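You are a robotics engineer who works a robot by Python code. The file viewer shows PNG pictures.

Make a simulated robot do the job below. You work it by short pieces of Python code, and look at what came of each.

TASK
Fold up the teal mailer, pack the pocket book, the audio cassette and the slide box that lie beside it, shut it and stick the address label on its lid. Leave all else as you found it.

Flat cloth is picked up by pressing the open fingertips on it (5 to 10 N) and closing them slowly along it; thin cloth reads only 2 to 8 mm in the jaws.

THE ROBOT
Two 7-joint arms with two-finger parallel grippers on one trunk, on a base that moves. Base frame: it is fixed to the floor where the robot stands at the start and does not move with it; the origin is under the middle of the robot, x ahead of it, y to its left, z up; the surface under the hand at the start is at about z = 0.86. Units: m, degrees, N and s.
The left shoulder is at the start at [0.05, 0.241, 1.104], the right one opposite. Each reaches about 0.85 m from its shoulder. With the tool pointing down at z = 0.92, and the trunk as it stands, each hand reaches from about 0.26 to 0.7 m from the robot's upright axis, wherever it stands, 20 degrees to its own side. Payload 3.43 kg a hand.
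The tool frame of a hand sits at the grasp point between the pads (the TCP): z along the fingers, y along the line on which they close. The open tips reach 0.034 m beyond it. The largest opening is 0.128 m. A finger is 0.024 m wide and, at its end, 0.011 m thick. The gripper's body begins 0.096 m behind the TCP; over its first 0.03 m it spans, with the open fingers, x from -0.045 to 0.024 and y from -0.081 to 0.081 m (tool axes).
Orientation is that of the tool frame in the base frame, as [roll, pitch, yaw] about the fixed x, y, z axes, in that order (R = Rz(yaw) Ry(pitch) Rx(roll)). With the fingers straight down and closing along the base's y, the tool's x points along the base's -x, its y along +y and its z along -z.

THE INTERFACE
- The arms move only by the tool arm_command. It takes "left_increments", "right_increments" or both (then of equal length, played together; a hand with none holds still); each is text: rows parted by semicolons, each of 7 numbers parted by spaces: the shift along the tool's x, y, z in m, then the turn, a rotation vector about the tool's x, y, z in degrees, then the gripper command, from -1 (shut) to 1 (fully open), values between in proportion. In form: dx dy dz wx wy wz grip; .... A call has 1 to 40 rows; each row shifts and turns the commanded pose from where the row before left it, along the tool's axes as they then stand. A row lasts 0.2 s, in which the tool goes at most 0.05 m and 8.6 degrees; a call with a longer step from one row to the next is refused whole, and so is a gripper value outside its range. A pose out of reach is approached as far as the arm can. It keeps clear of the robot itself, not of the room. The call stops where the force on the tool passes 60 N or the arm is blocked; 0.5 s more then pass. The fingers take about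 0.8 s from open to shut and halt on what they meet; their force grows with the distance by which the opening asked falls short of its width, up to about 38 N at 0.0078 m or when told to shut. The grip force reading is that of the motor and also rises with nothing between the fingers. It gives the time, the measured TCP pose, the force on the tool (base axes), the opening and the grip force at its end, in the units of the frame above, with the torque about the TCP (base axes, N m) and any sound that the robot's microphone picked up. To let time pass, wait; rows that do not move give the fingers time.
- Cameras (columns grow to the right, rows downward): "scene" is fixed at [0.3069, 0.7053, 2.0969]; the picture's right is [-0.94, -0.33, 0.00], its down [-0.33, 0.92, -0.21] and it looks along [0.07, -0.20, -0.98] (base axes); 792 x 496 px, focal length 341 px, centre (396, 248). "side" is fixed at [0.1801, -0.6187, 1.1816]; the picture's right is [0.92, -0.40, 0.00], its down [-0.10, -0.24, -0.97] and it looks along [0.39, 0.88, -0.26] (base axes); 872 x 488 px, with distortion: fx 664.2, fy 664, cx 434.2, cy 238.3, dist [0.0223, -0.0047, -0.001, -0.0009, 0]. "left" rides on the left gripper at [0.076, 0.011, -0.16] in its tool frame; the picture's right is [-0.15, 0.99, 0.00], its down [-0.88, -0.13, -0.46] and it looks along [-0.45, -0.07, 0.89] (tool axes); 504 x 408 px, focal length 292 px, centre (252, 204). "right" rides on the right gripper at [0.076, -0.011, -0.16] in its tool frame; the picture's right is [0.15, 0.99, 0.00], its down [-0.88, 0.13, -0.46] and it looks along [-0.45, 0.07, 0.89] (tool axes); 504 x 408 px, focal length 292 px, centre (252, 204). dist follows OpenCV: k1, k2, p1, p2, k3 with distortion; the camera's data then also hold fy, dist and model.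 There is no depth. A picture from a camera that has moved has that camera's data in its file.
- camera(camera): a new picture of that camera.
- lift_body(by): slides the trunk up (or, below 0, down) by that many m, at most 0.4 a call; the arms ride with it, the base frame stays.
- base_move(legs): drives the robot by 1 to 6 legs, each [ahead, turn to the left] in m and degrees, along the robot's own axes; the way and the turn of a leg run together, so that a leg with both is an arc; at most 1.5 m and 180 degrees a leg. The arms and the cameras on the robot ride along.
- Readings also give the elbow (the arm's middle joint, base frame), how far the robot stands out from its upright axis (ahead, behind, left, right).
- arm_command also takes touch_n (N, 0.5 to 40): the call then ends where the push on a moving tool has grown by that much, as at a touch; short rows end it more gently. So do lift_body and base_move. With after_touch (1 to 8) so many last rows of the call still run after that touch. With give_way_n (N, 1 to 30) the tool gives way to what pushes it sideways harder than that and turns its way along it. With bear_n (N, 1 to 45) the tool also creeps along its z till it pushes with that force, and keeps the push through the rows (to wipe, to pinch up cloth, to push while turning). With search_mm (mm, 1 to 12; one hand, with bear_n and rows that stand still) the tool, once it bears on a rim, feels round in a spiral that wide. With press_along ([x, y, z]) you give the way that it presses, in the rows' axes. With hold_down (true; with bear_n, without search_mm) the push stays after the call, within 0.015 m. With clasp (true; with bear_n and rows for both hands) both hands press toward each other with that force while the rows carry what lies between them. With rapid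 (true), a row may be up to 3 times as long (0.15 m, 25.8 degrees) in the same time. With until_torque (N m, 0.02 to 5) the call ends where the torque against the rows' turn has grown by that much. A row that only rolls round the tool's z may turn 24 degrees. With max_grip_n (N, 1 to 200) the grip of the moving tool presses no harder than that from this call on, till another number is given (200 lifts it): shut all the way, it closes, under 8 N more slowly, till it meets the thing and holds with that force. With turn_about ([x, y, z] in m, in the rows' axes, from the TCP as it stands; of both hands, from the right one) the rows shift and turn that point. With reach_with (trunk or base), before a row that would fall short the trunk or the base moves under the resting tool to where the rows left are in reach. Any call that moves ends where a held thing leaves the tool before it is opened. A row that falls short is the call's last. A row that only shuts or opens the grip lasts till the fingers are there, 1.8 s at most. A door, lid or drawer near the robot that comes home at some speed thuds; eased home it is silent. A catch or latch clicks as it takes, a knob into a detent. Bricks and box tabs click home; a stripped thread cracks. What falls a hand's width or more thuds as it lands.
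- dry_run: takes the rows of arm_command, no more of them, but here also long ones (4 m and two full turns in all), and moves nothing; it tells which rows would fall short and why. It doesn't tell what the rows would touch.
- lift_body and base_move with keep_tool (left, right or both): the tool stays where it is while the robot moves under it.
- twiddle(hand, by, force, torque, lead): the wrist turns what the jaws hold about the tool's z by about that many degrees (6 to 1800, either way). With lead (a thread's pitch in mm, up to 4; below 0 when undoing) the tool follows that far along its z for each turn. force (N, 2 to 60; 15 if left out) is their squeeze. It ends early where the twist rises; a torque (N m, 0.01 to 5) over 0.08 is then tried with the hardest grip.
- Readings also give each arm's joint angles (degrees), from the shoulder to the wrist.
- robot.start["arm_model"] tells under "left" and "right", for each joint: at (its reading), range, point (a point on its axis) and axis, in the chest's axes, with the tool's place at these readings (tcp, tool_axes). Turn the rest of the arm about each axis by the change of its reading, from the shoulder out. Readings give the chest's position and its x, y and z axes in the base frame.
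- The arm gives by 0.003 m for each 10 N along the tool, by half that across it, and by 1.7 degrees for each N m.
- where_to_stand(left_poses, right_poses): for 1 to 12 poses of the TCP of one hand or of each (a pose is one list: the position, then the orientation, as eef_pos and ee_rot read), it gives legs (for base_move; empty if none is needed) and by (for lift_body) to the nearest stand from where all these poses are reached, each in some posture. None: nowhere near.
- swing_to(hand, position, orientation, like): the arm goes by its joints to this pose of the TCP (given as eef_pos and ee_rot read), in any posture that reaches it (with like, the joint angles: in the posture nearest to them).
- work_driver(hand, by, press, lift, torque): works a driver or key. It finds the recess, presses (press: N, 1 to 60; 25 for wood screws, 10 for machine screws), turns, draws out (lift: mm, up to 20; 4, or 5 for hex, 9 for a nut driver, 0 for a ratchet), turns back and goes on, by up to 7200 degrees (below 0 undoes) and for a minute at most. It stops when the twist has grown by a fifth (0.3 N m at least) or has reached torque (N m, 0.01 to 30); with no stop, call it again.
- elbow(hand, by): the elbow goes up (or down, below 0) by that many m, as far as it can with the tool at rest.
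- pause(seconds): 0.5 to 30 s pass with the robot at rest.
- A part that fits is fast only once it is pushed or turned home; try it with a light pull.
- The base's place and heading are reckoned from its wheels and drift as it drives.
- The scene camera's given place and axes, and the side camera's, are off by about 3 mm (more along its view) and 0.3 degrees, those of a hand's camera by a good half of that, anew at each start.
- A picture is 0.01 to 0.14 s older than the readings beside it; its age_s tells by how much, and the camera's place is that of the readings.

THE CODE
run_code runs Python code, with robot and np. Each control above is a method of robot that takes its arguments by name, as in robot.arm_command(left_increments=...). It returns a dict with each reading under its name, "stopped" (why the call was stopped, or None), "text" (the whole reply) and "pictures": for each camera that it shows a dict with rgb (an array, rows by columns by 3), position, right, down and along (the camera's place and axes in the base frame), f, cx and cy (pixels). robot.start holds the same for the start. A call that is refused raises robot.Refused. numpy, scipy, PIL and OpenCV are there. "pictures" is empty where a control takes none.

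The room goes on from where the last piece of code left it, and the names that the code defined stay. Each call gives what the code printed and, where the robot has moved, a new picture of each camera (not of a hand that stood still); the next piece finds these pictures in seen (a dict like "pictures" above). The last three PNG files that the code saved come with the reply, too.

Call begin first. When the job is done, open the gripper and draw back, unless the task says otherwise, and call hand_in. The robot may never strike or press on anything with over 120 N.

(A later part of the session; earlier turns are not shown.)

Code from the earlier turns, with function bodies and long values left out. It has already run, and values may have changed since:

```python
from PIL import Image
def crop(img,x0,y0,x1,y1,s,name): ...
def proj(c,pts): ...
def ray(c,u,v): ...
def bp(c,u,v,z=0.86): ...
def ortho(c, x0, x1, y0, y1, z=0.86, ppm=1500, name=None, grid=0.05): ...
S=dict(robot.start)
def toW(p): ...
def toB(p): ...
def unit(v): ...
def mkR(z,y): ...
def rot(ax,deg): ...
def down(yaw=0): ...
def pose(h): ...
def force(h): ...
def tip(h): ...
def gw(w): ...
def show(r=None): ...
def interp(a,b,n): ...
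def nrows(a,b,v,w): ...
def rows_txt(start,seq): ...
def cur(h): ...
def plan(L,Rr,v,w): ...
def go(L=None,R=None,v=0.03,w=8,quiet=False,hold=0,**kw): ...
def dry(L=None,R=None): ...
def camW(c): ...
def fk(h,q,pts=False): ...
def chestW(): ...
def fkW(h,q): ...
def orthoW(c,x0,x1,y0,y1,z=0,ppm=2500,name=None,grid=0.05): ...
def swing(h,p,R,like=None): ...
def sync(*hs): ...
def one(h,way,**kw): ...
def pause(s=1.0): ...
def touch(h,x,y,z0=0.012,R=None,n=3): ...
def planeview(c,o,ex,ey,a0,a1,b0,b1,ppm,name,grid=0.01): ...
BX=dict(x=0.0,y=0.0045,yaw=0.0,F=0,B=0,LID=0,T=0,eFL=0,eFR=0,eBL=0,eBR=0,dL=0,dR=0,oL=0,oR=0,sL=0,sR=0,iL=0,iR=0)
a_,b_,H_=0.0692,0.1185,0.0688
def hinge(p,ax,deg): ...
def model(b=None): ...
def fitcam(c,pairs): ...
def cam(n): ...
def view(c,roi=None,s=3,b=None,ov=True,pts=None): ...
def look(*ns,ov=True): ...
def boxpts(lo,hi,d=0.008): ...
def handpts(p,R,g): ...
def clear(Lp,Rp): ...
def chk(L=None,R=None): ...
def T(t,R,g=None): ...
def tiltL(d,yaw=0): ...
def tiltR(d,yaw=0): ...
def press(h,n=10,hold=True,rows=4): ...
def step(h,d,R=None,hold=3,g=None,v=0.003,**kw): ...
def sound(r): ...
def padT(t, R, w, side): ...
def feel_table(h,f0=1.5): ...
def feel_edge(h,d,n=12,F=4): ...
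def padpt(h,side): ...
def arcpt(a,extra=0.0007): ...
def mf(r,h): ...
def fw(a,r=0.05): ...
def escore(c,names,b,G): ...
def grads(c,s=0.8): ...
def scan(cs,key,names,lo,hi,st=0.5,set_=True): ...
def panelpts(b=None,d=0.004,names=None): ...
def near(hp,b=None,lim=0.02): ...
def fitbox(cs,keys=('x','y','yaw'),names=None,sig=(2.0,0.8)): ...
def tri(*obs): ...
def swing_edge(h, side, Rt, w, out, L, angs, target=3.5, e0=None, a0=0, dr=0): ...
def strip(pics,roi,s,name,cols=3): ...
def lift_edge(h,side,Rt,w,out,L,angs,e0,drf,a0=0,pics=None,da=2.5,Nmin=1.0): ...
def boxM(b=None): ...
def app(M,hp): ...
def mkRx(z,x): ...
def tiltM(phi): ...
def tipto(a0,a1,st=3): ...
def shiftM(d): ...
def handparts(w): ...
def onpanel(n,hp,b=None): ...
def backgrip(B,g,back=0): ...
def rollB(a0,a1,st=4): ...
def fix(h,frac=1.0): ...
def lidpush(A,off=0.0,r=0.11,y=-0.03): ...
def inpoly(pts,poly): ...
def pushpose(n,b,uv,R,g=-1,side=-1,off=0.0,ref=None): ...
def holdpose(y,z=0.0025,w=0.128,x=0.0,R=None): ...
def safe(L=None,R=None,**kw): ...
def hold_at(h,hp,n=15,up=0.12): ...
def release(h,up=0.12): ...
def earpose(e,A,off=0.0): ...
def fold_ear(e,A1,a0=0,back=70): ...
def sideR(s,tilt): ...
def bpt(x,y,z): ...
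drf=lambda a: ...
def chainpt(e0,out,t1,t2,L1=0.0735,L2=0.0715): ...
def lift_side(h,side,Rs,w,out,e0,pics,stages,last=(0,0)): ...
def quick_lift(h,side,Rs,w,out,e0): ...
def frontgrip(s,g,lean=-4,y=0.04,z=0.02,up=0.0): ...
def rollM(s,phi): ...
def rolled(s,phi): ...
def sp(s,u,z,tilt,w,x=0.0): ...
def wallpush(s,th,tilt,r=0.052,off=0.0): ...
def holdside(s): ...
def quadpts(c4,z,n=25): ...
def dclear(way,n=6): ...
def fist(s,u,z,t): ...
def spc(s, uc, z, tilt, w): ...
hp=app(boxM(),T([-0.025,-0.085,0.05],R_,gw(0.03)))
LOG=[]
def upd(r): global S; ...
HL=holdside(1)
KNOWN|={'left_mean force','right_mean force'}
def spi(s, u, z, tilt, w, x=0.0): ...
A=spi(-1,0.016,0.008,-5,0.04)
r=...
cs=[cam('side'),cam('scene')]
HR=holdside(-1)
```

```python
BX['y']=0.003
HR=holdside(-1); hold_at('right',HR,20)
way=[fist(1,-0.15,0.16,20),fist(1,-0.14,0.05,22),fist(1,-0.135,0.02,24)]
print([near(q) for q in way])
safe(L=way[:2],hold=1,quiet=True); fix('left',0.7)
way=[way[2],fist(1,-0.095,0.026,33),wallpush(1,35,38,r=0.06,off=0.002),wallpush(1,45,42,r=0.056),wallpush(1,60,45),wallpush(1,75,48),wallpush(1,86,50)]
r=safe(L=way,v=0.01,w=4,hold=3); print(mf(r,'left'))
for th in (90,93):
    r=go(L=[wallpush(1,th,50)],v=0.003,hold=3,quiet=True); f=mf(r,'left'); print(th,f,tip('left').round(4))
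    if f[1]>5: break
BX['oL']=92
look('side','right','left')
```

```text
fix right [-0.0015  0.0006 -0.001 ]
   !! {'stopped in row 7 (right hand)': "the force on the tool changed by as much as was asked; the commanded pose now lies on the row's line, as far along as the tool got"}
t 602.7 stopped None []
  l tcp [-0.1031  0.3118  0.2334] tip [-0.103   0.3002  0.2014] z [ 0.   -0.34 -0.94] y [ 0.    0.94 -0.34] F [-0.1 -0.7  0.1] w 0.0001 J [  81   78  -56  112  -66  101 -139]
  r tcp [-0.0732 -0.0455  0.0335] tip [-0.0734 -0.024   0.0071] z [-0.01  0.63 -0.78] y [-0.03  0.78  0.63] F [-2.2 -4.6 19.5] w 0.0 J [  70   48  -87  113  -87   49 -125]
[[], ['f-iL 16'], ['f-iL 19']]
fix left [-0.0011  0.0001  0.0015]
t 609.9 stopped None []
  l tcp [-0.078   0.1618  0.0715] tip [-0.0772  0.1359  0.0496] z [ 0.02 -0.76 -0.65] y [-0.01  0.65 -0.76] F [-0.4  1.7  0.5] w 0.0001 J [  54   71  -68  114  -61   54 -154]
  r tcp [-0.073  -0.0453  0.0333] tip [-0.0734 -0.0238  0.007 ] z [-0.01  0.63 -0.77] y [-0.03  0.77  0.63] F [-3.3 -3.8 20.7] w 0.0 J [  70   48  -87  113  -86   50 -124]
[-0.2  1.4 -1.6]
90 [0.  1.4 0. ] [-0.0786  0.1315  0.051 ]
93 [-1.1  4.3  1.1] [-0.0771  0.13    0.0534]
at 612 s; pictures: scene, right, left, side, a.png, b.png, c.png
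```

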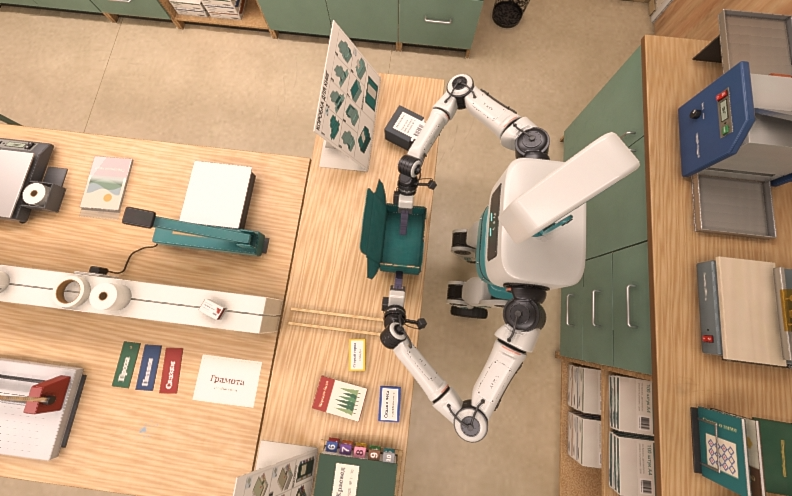

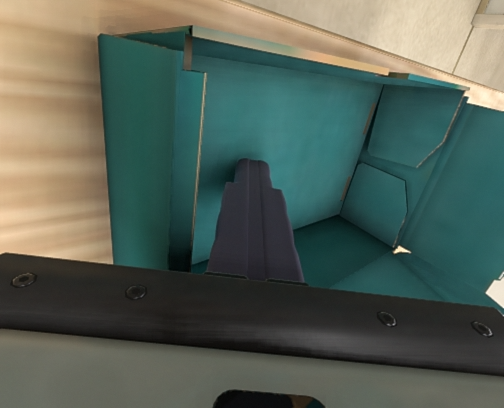

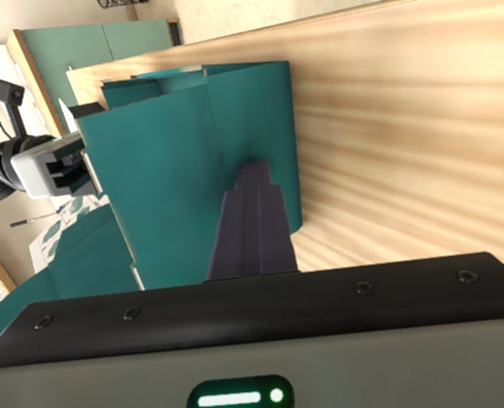

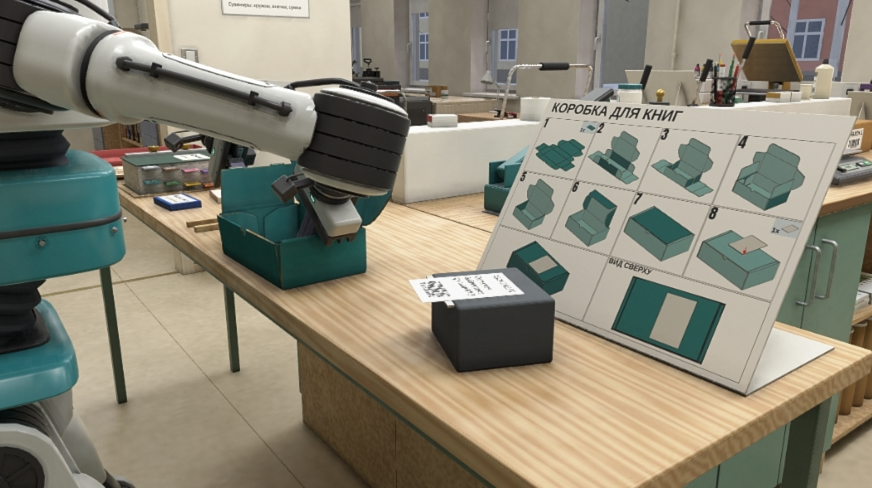

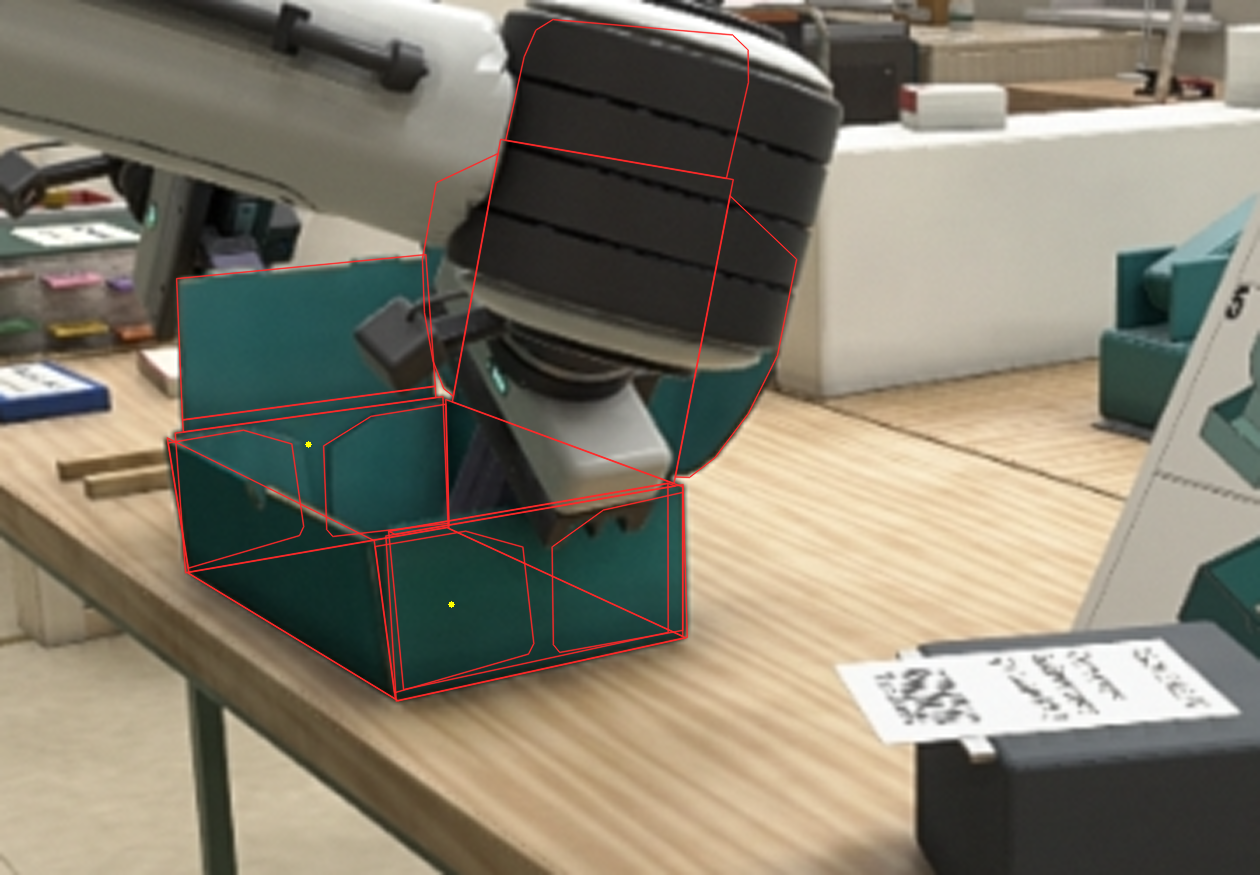

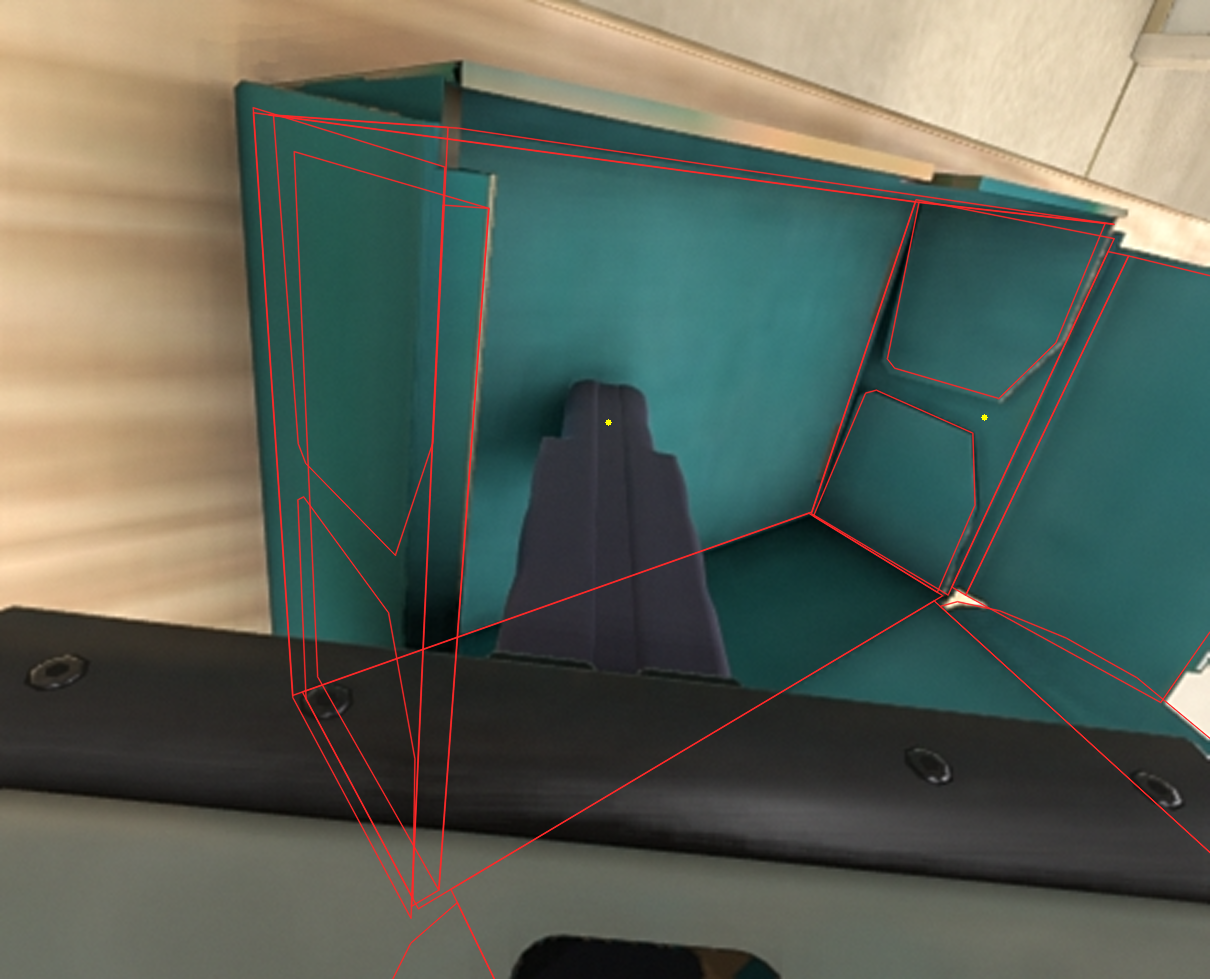

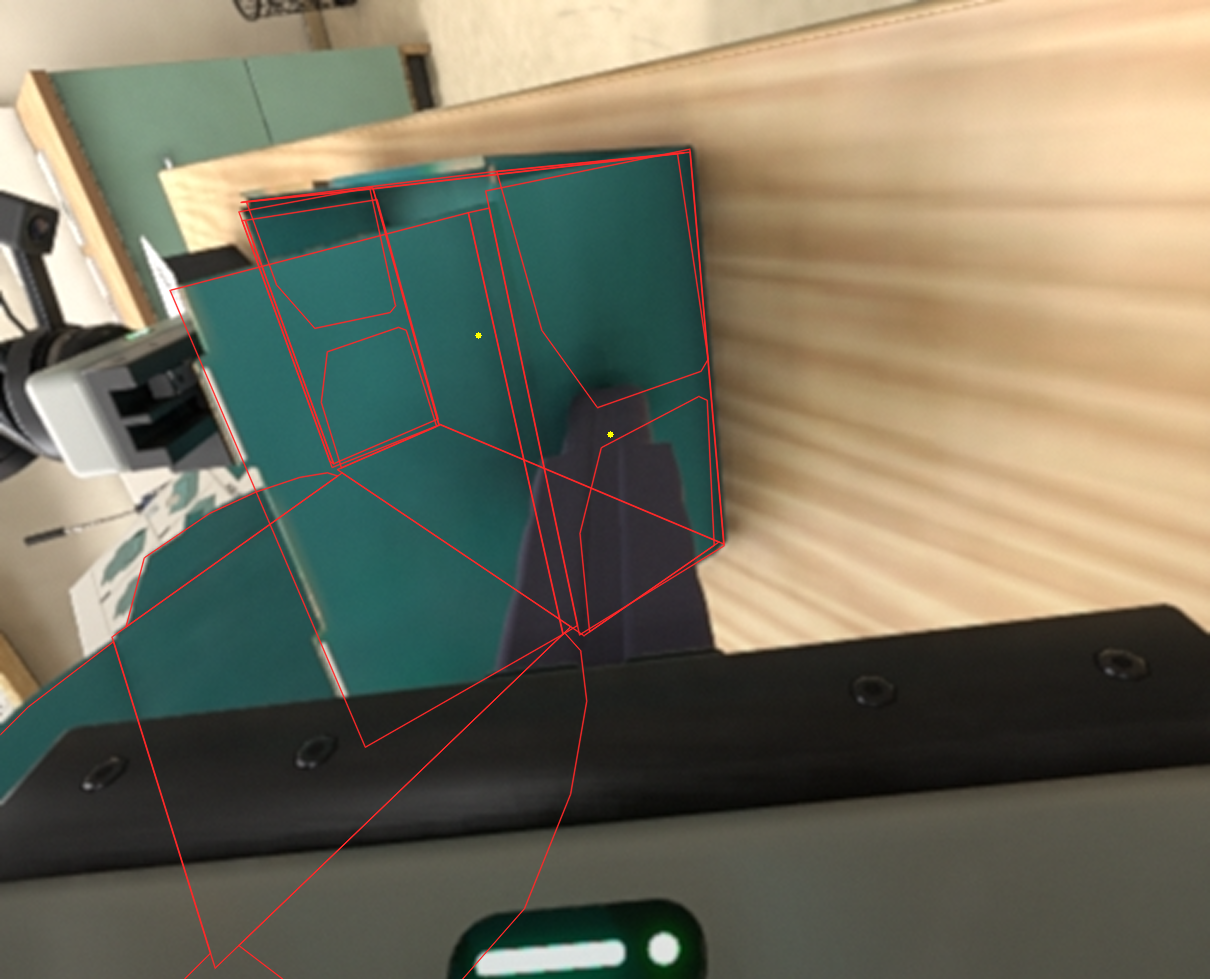

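```python
r=safe(L=[wallpush(1,75,48),wallpush(1,60,45),wallpush(1,48,45,r=0.056),sp(1,-0.075,0.05,48,0.0),sp(1,-0.088,0.055,52,0.058)],v=0.012,w=4,hold=4,quiet=True); fix('left',0.7)
r=safe(L=[sp(1,-0.03,0.05,55,0.058),sp(1,0.0,0.053,55,0.058)],v=0.008,w=4,hold=3); print(mf(r,'left'))
r=safe(L=[sp(1,0,0.053,t,0.058) for t in (45,35,25)],v=0.008,w=4,hold=3); print(mf(r,'left'))
Image.fromarray(view(cam('left'),None,2.4,ov=False)).save('c.png')
if np.abs(mf(r,'left')).max()<7:
    r=safe(L=[sp(1,0,0.053,t,0.058) for t in (17,9,0)],v=0.008,w=4,hold=3); print(mf(r,'left'))
look('right','left',ov=False)
```

```text
fix left [-0.0006 -0.0002 -0.0007]
t 618.1 stopped None []
  l tcp [-0.0769  0.1359  0.0959] tip [-0.0762  0.1082  0.0762] z [ 0.02 -0.81 -0.58] y [-0.01  0.58 -0.82] F [0.1 2.9 0.2] w 0.0578 J [  55   69  -67  115  -58   52 -153]
  r tcp [-0.0729 -0.045   0.0333] tip [-0.0732 -0.0235  0.007 ] z [-0.01  0.63 -0.77] y [-0.03  0.77  0.63] F [-2.5 -3.6 20.2] w 0.0 J [  70   48  -87  113  -86   50 -124]
[-0.5  3.1  1. ]
t 620.7 stopped None []
  l tcp [-0.078   0.1118  0.0964] tip [-0.0775  0.0976  0.0655] z [ 0.02 -0.42 -0.91] y [-0.02  0.91 -0.42] F [0.4 0.  2. ] w 0.058 J [  76   53  -76  120  -87   73 -114]
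  r tcp [-0.0729 -0.045   0.0333] tip [-0.0732 -0.0235  0.007 ] z [-0.01  0.63 -0.77] y [-0.03  0.77  0.63] F [-2.2 -4.2 20.5] w 0.0 J [  70   48  -87  113  -86   50 -124]
[-0.   1.1  1.7]
t 622.8 stopped None []
  l tcp [-0.0755  0.0956  0.0862] tip [-0.0752  0.0956  0.0522] z [ 0.01  0.   -1.  ] y [-0.02  1.    0.  ] F [1.4 0.4 0.6] w 0.058 J [ 85  32 -85 113 -93  94 -98]
  r tcp [-0.0723 -0.0465  0.0342] tip [-0.0726 -0.0249  0.0079] z [-0.01  0.63 -0.77] y [-0.03  0.77  0.63] F [-2.  -4.  20.7] w 0.0 J [  70   48  -87  113  -86   50 -124]
[0.1 0.3 2. ]
at 623 s; pictures: scene, left, side, c.png, a.png, b.png
```

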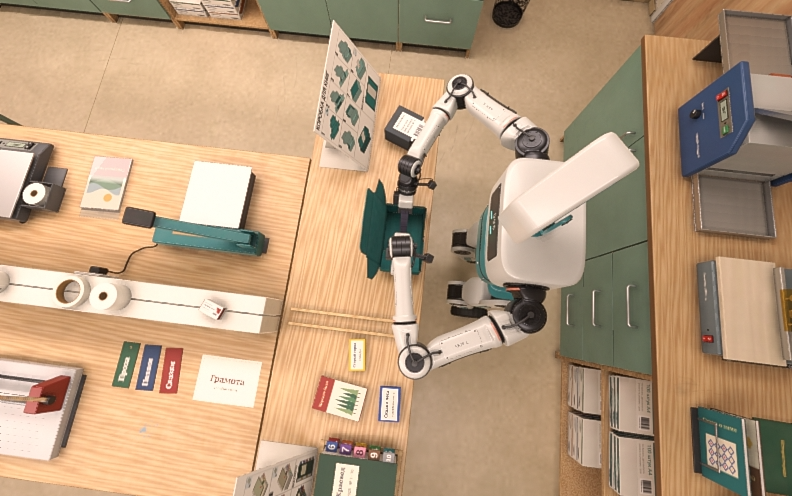

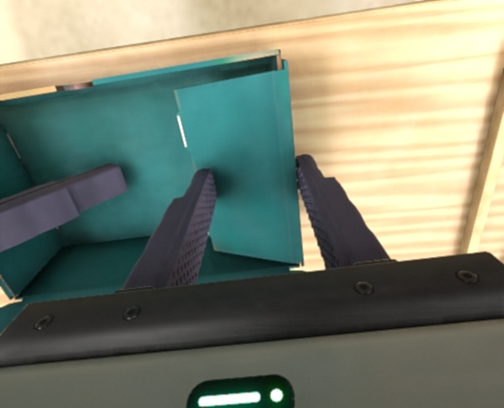

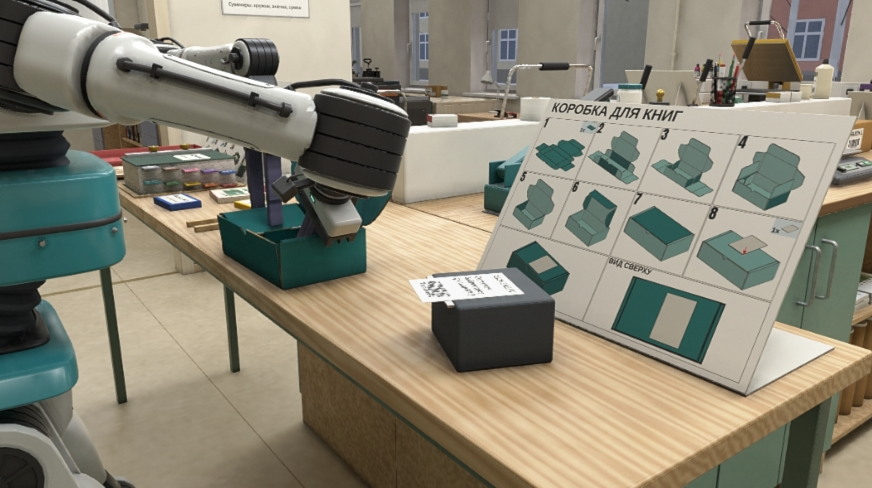

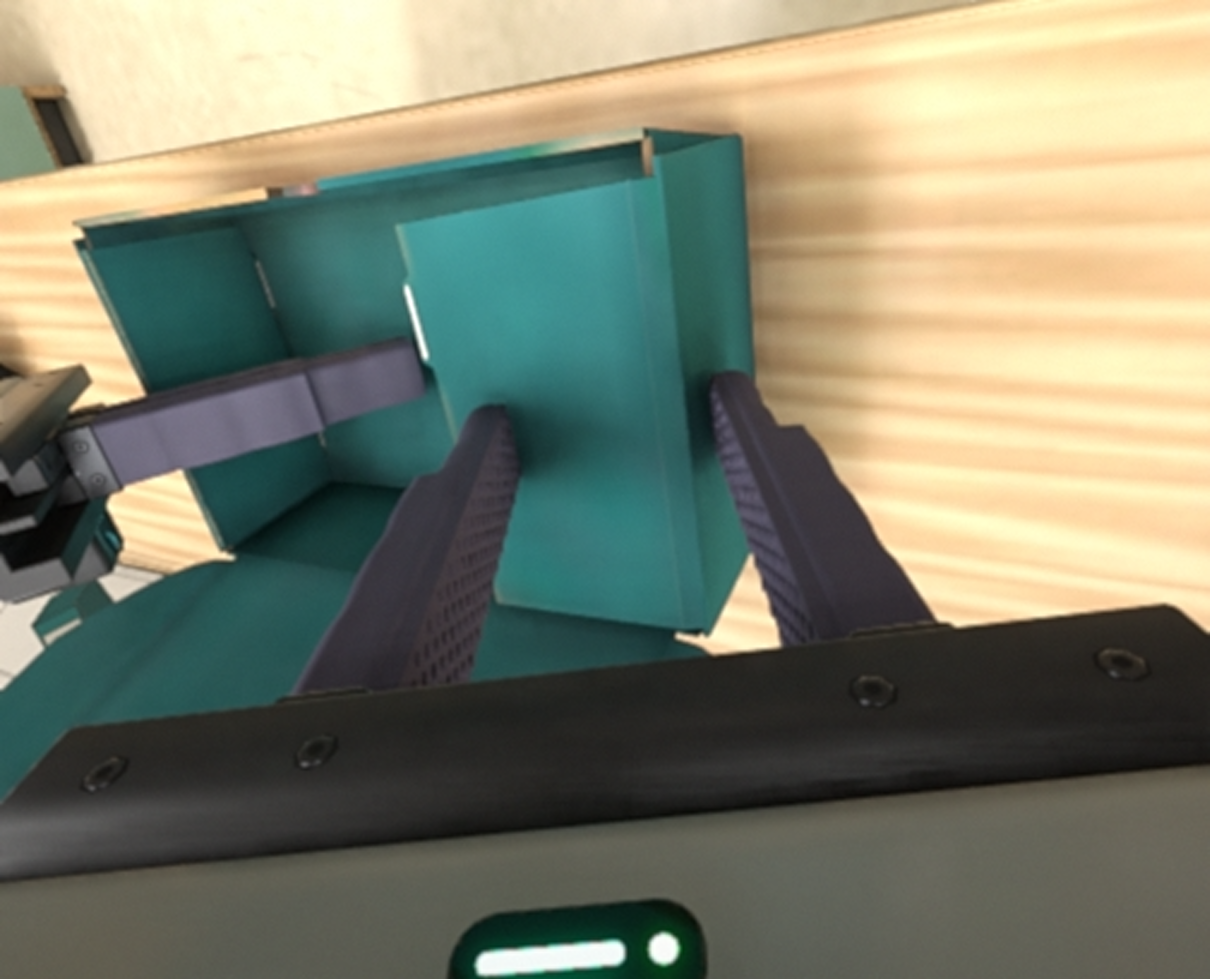

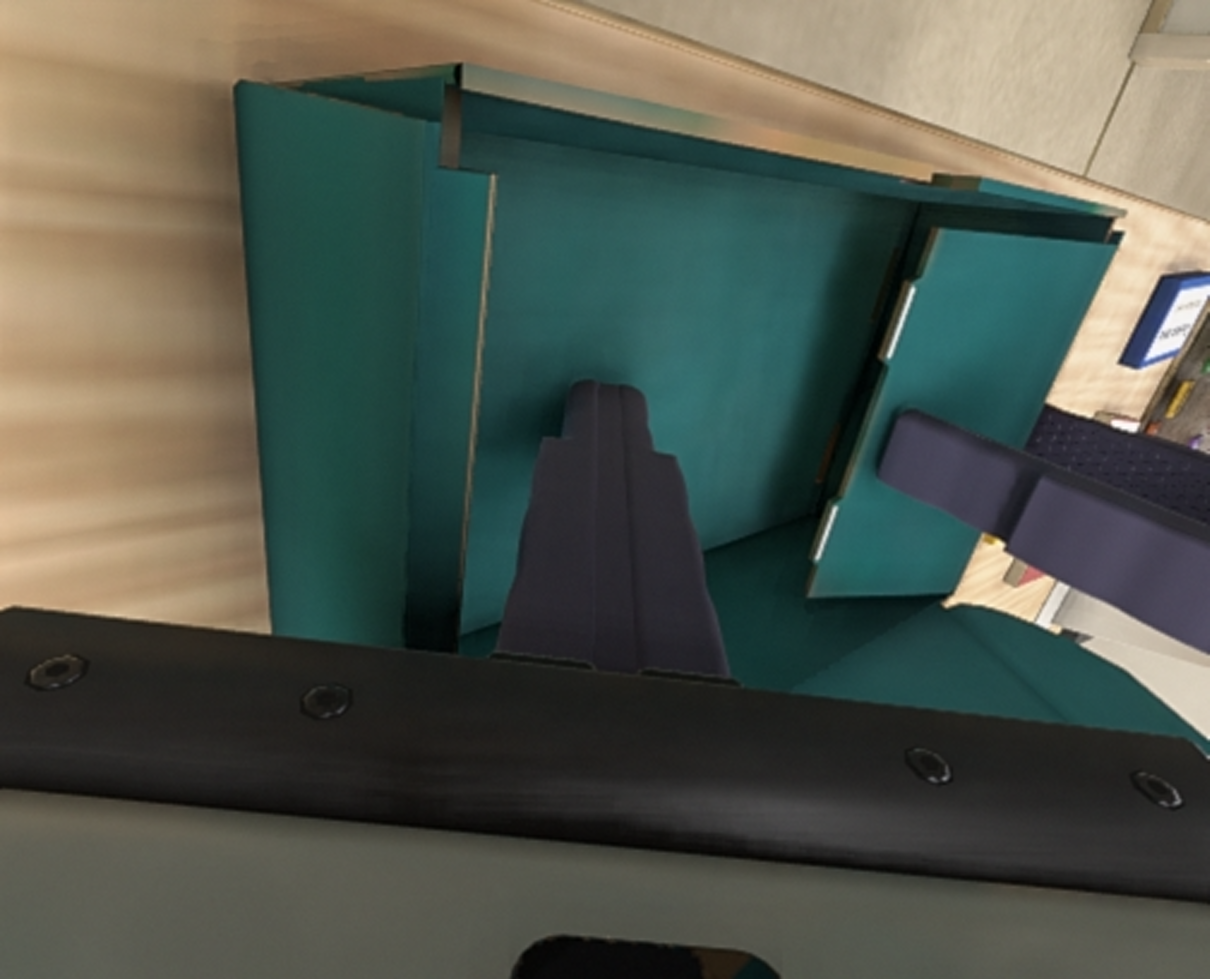

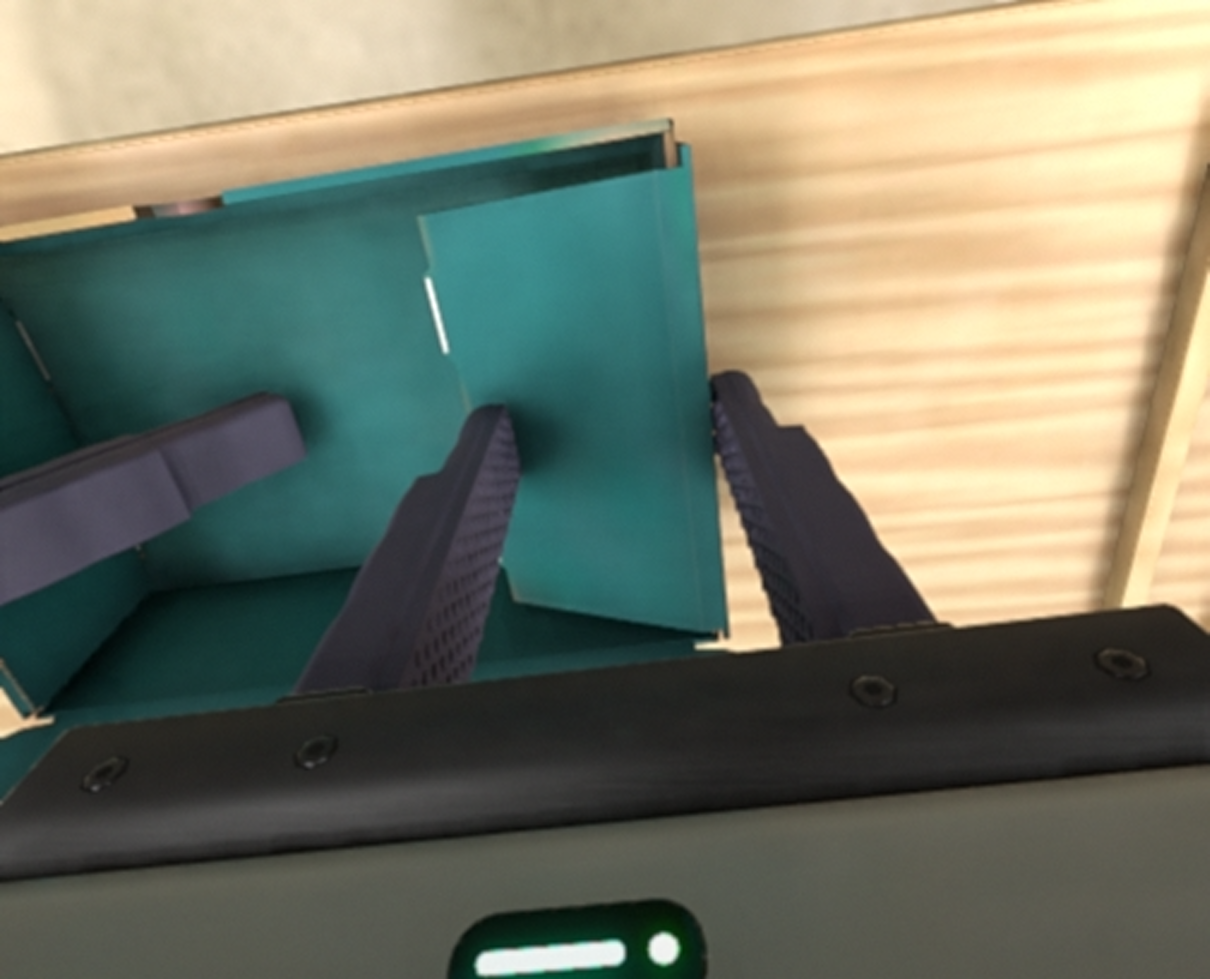

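```python
n0=len(LOG)
for z,w in ((0.043,0.052),(0.034,0.044),(0.026,0.036),(0.019,0.031),(0.012,0.028)):
    r=go(L=[sp(1,-0.0015,z,0,w)],v=0.003,hold=2,quiet=True); print(z,w,force('left').round(1),S['left_gripper_width'],S['left_finger_force'],r['stopped'])
Image.fromarray(view(cam('right'),None,2.4,ov=False)).save('c.png')
for uc,w,t in ((0.011,0.021,0),(0.009,0.016,1),(0.007,0.010,2.5),(0.005,0.005,3)):
    r=go(L=[spc(1,uc,0.0115,t,w)],v=0.002,hold=4,quiet=True); print(w,force('left').round(1),S['left_gripper_width'],S['left_finger_force'],r['stopped'])
look('right','left',ov=False)
for t in LOG[n0:]:
    print([l for l in t.split('\n') if not l.startswith(('left','right','time','trunk','robot','stands','chest'))])
```

```text
0.043 0.052 [ 0.8 -1.8  1. ] 0.0521 0.9 None
0.034 0.044 [ 0.7 -1.4  1.5] 0.0445 0.5 None
0.026 0.036 [ 0.1 -1.1  1.3] 0.0389 0.4 None
0.019 0.031 [ 0.2 -1.9  1.9] 0.0314 0.2 None
0.012 0.028 [-0.1 -2.9  8.5] 0.0288 3.8 None
0.021 [-0.1 -1.1 10.7] 0.0245 15.2 None
0.016 [-1.9 -0.9 10.4] 0.02 20.8 None
0.01 [-1.4  0.3  9.8] 0.0139 18.0 None
0.005 [-0.6 -2.6 10.2] 0.0091 22.3 None
[]
[]
[]
[]
[]
[]
[]
[]
[]
at 635 s; pictures: scene, left, side, c.png, a.png, b.png
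```

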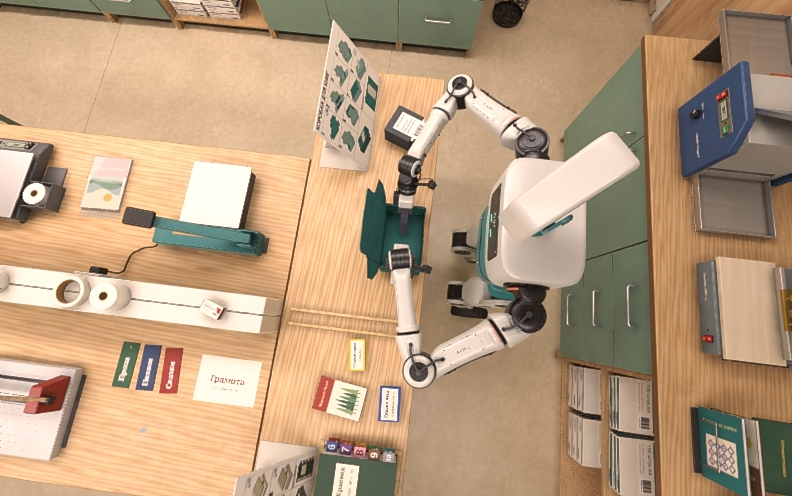

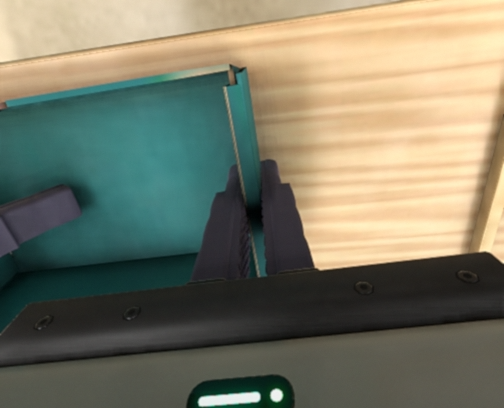

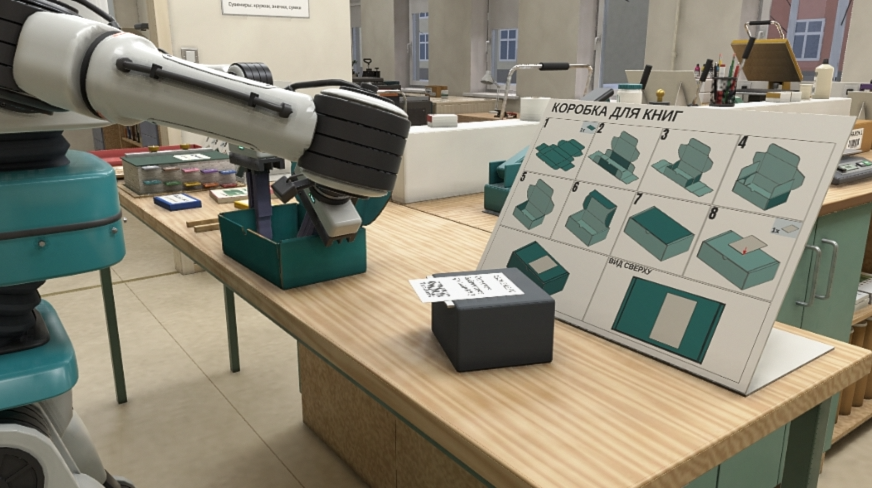

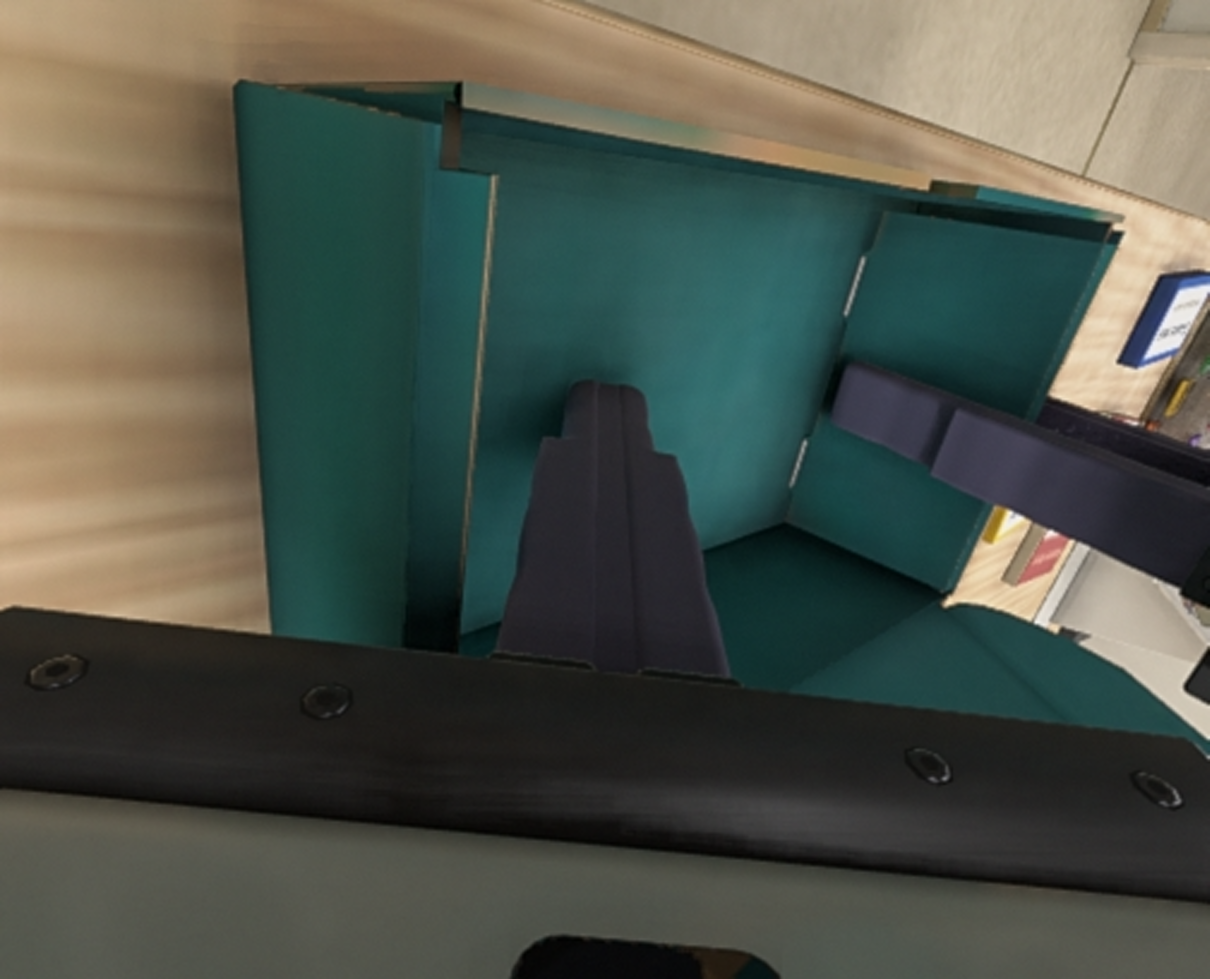

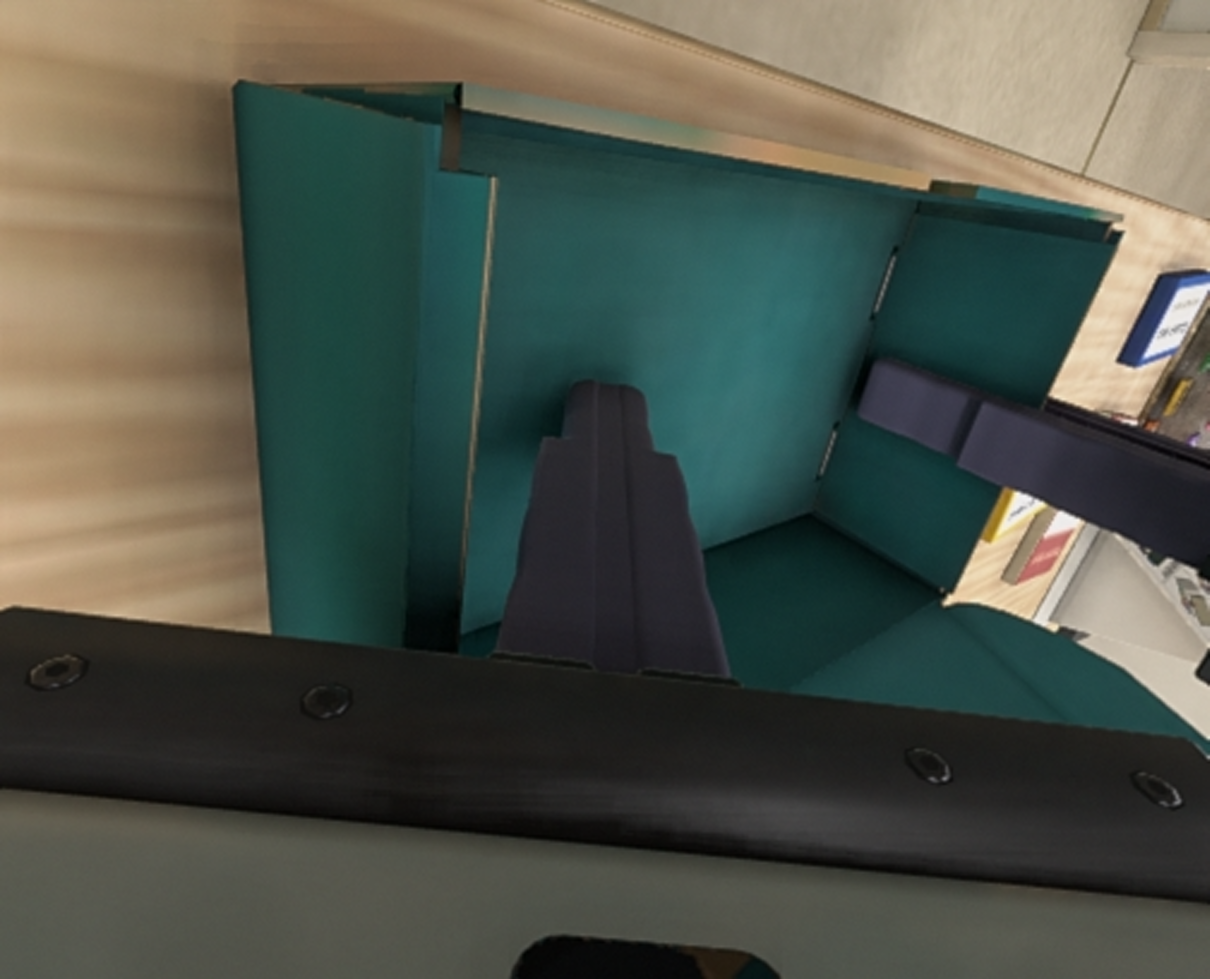

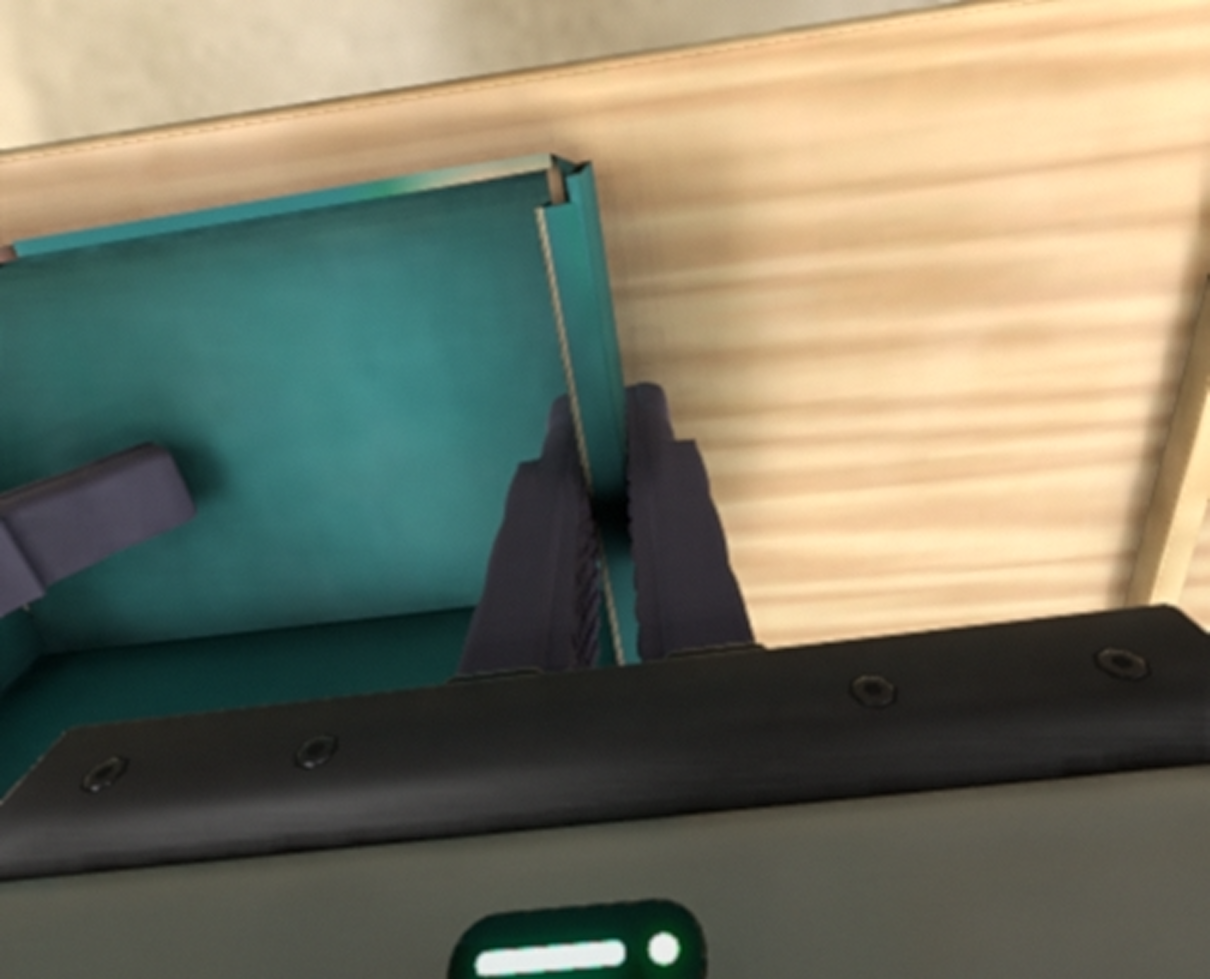

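```python
n0=len(LOG)
r=go(L=[spc(1,0.005,0.012,0,0.0)],v=0.002,w=1,hold=4,quiet=True); print(force('left').round(1),S['left_gripper_width'],S['left_finger_force'],r['stopped'])
r=go(L=[spc(1,0.005,0.012,0,0.03)],v=0.002,hold=4,quiet=True)
r=go(L=[spc(1,0.005,0.09,0,0.03)],v=0.02,quiet=True)
r=go(L=[spc(1,0.008,0.085,0,0.0)],v=0.02,hold=4,quiet=True); fix('left',0.8)
c0=cam('right')
r=go(L=[spc(1,0.008,0.06,0,0.0)],v=0.002,touch_n=2,quiet=True); print(tip('left').round(4),force('left').round(1))
for n in (8,16,26):
    r=press('left',n,hold=False)
c1=cam('right')
roi=(320,70,490,270)
Image.fromarray(np.hstack([view(c,roi,4,ov=False) for c in (c0,c1)])).save('a.png')
Image.fromarray(view(cam('left'),None,2.4,ov=False)).save('b.png')
for t in LOG[n0:]:
    print([l for l in t.split('\n') if not l.startswith(('left','right','time','trunk','robot','stands','chest'))])
```

```text
[-0.2  0.8  8.2] 0.0088 21.6 None
fix left [-0.0005  0.0033 -0.    ]
   !! {'stopped in row 8 (left hand)': "the force on the tool changed by as much as was asked; the commanded pose now lies on the row's line, as far along as the tool got"}
[-0.0777  0.1144  0.0733] [ 1.3 -0.2  0.5]
   !! {'heard': 'click, click'}
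   SOUND ['heard: click, click']
t 643.6 stopped None ['heard: click, click']
  l tcp [-0.0764  0.1155  0.1057] tip [-0.0762  0.1153  0.0717] z [ 0.   -0.01 -1.  ] y [-0.02  1.   -0.01] F [ 0.1 -0.4  9.4] w 0.0 J [  86   36  -83  114  -91   96 -100]
  r tcp [-0.0722 -0.0444  0.033 ] tip [-0.0724 -0.0227  0.0068] z [-0.    0.64 -0.77] y [-0.03  0.77  0.64] F [-1.  -1.4 18.8] w 0.0 J [  70   48  -87  113  -86   50 -124]
t 644.5 stopped None []
  l tcp [-0.0771  0.1137  0.1053] tip [-0.077   0.1135  0.0713] z [ 0.01 -0.01 -1.  ] y [-0.02  1.   -0.01] F [-1.5 -0.9 15.5] w 0.0 J [  86   36  -83  114  -91   95 -100]
  r tcp [-0.0723 -0.0443  0.033 ] tip [-0.0725 -0.0227  0.0068] z [-0.    0.64 -0.77] y [-0.03  0.77  0.64] F [-0.7 -2.4 19.7] w 0.0 J [  70   48  -87  113  -86   50 -124]
t 645.5 stopped None []
  l tcp [-0.0772  0.1135  0.105 ] tip [-0.0769  0.1134  0.071 ] z [ 0.01 -0.01 -1.  ] y [-0.02  1.   -0.01] F [-1.2 -0.2 26.6] w 0.0 J [  86   36  -83  114  -91   95 -100]
  r tcp [-0.0723 -0.0444  0.0329] tip [-0.0723 -0.0228  0.0067] z [-0.    0.64 -0.77] y [-0.03  0.77  0.64] F [ 0.7 -1.2 20.1] w 0.0 J [  70   48  -87  113  -87   49 -125]
[]
[]
[]
[]
["stopped in row 8 (left hand): the force on the tool changed by as much as was asked; the commanded pose now lies on the row's line, as far along as the tool got"]
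['heard: click, click']
[]
[]
at 646 s; pictures: scene, left, side, a.png, b.png
```

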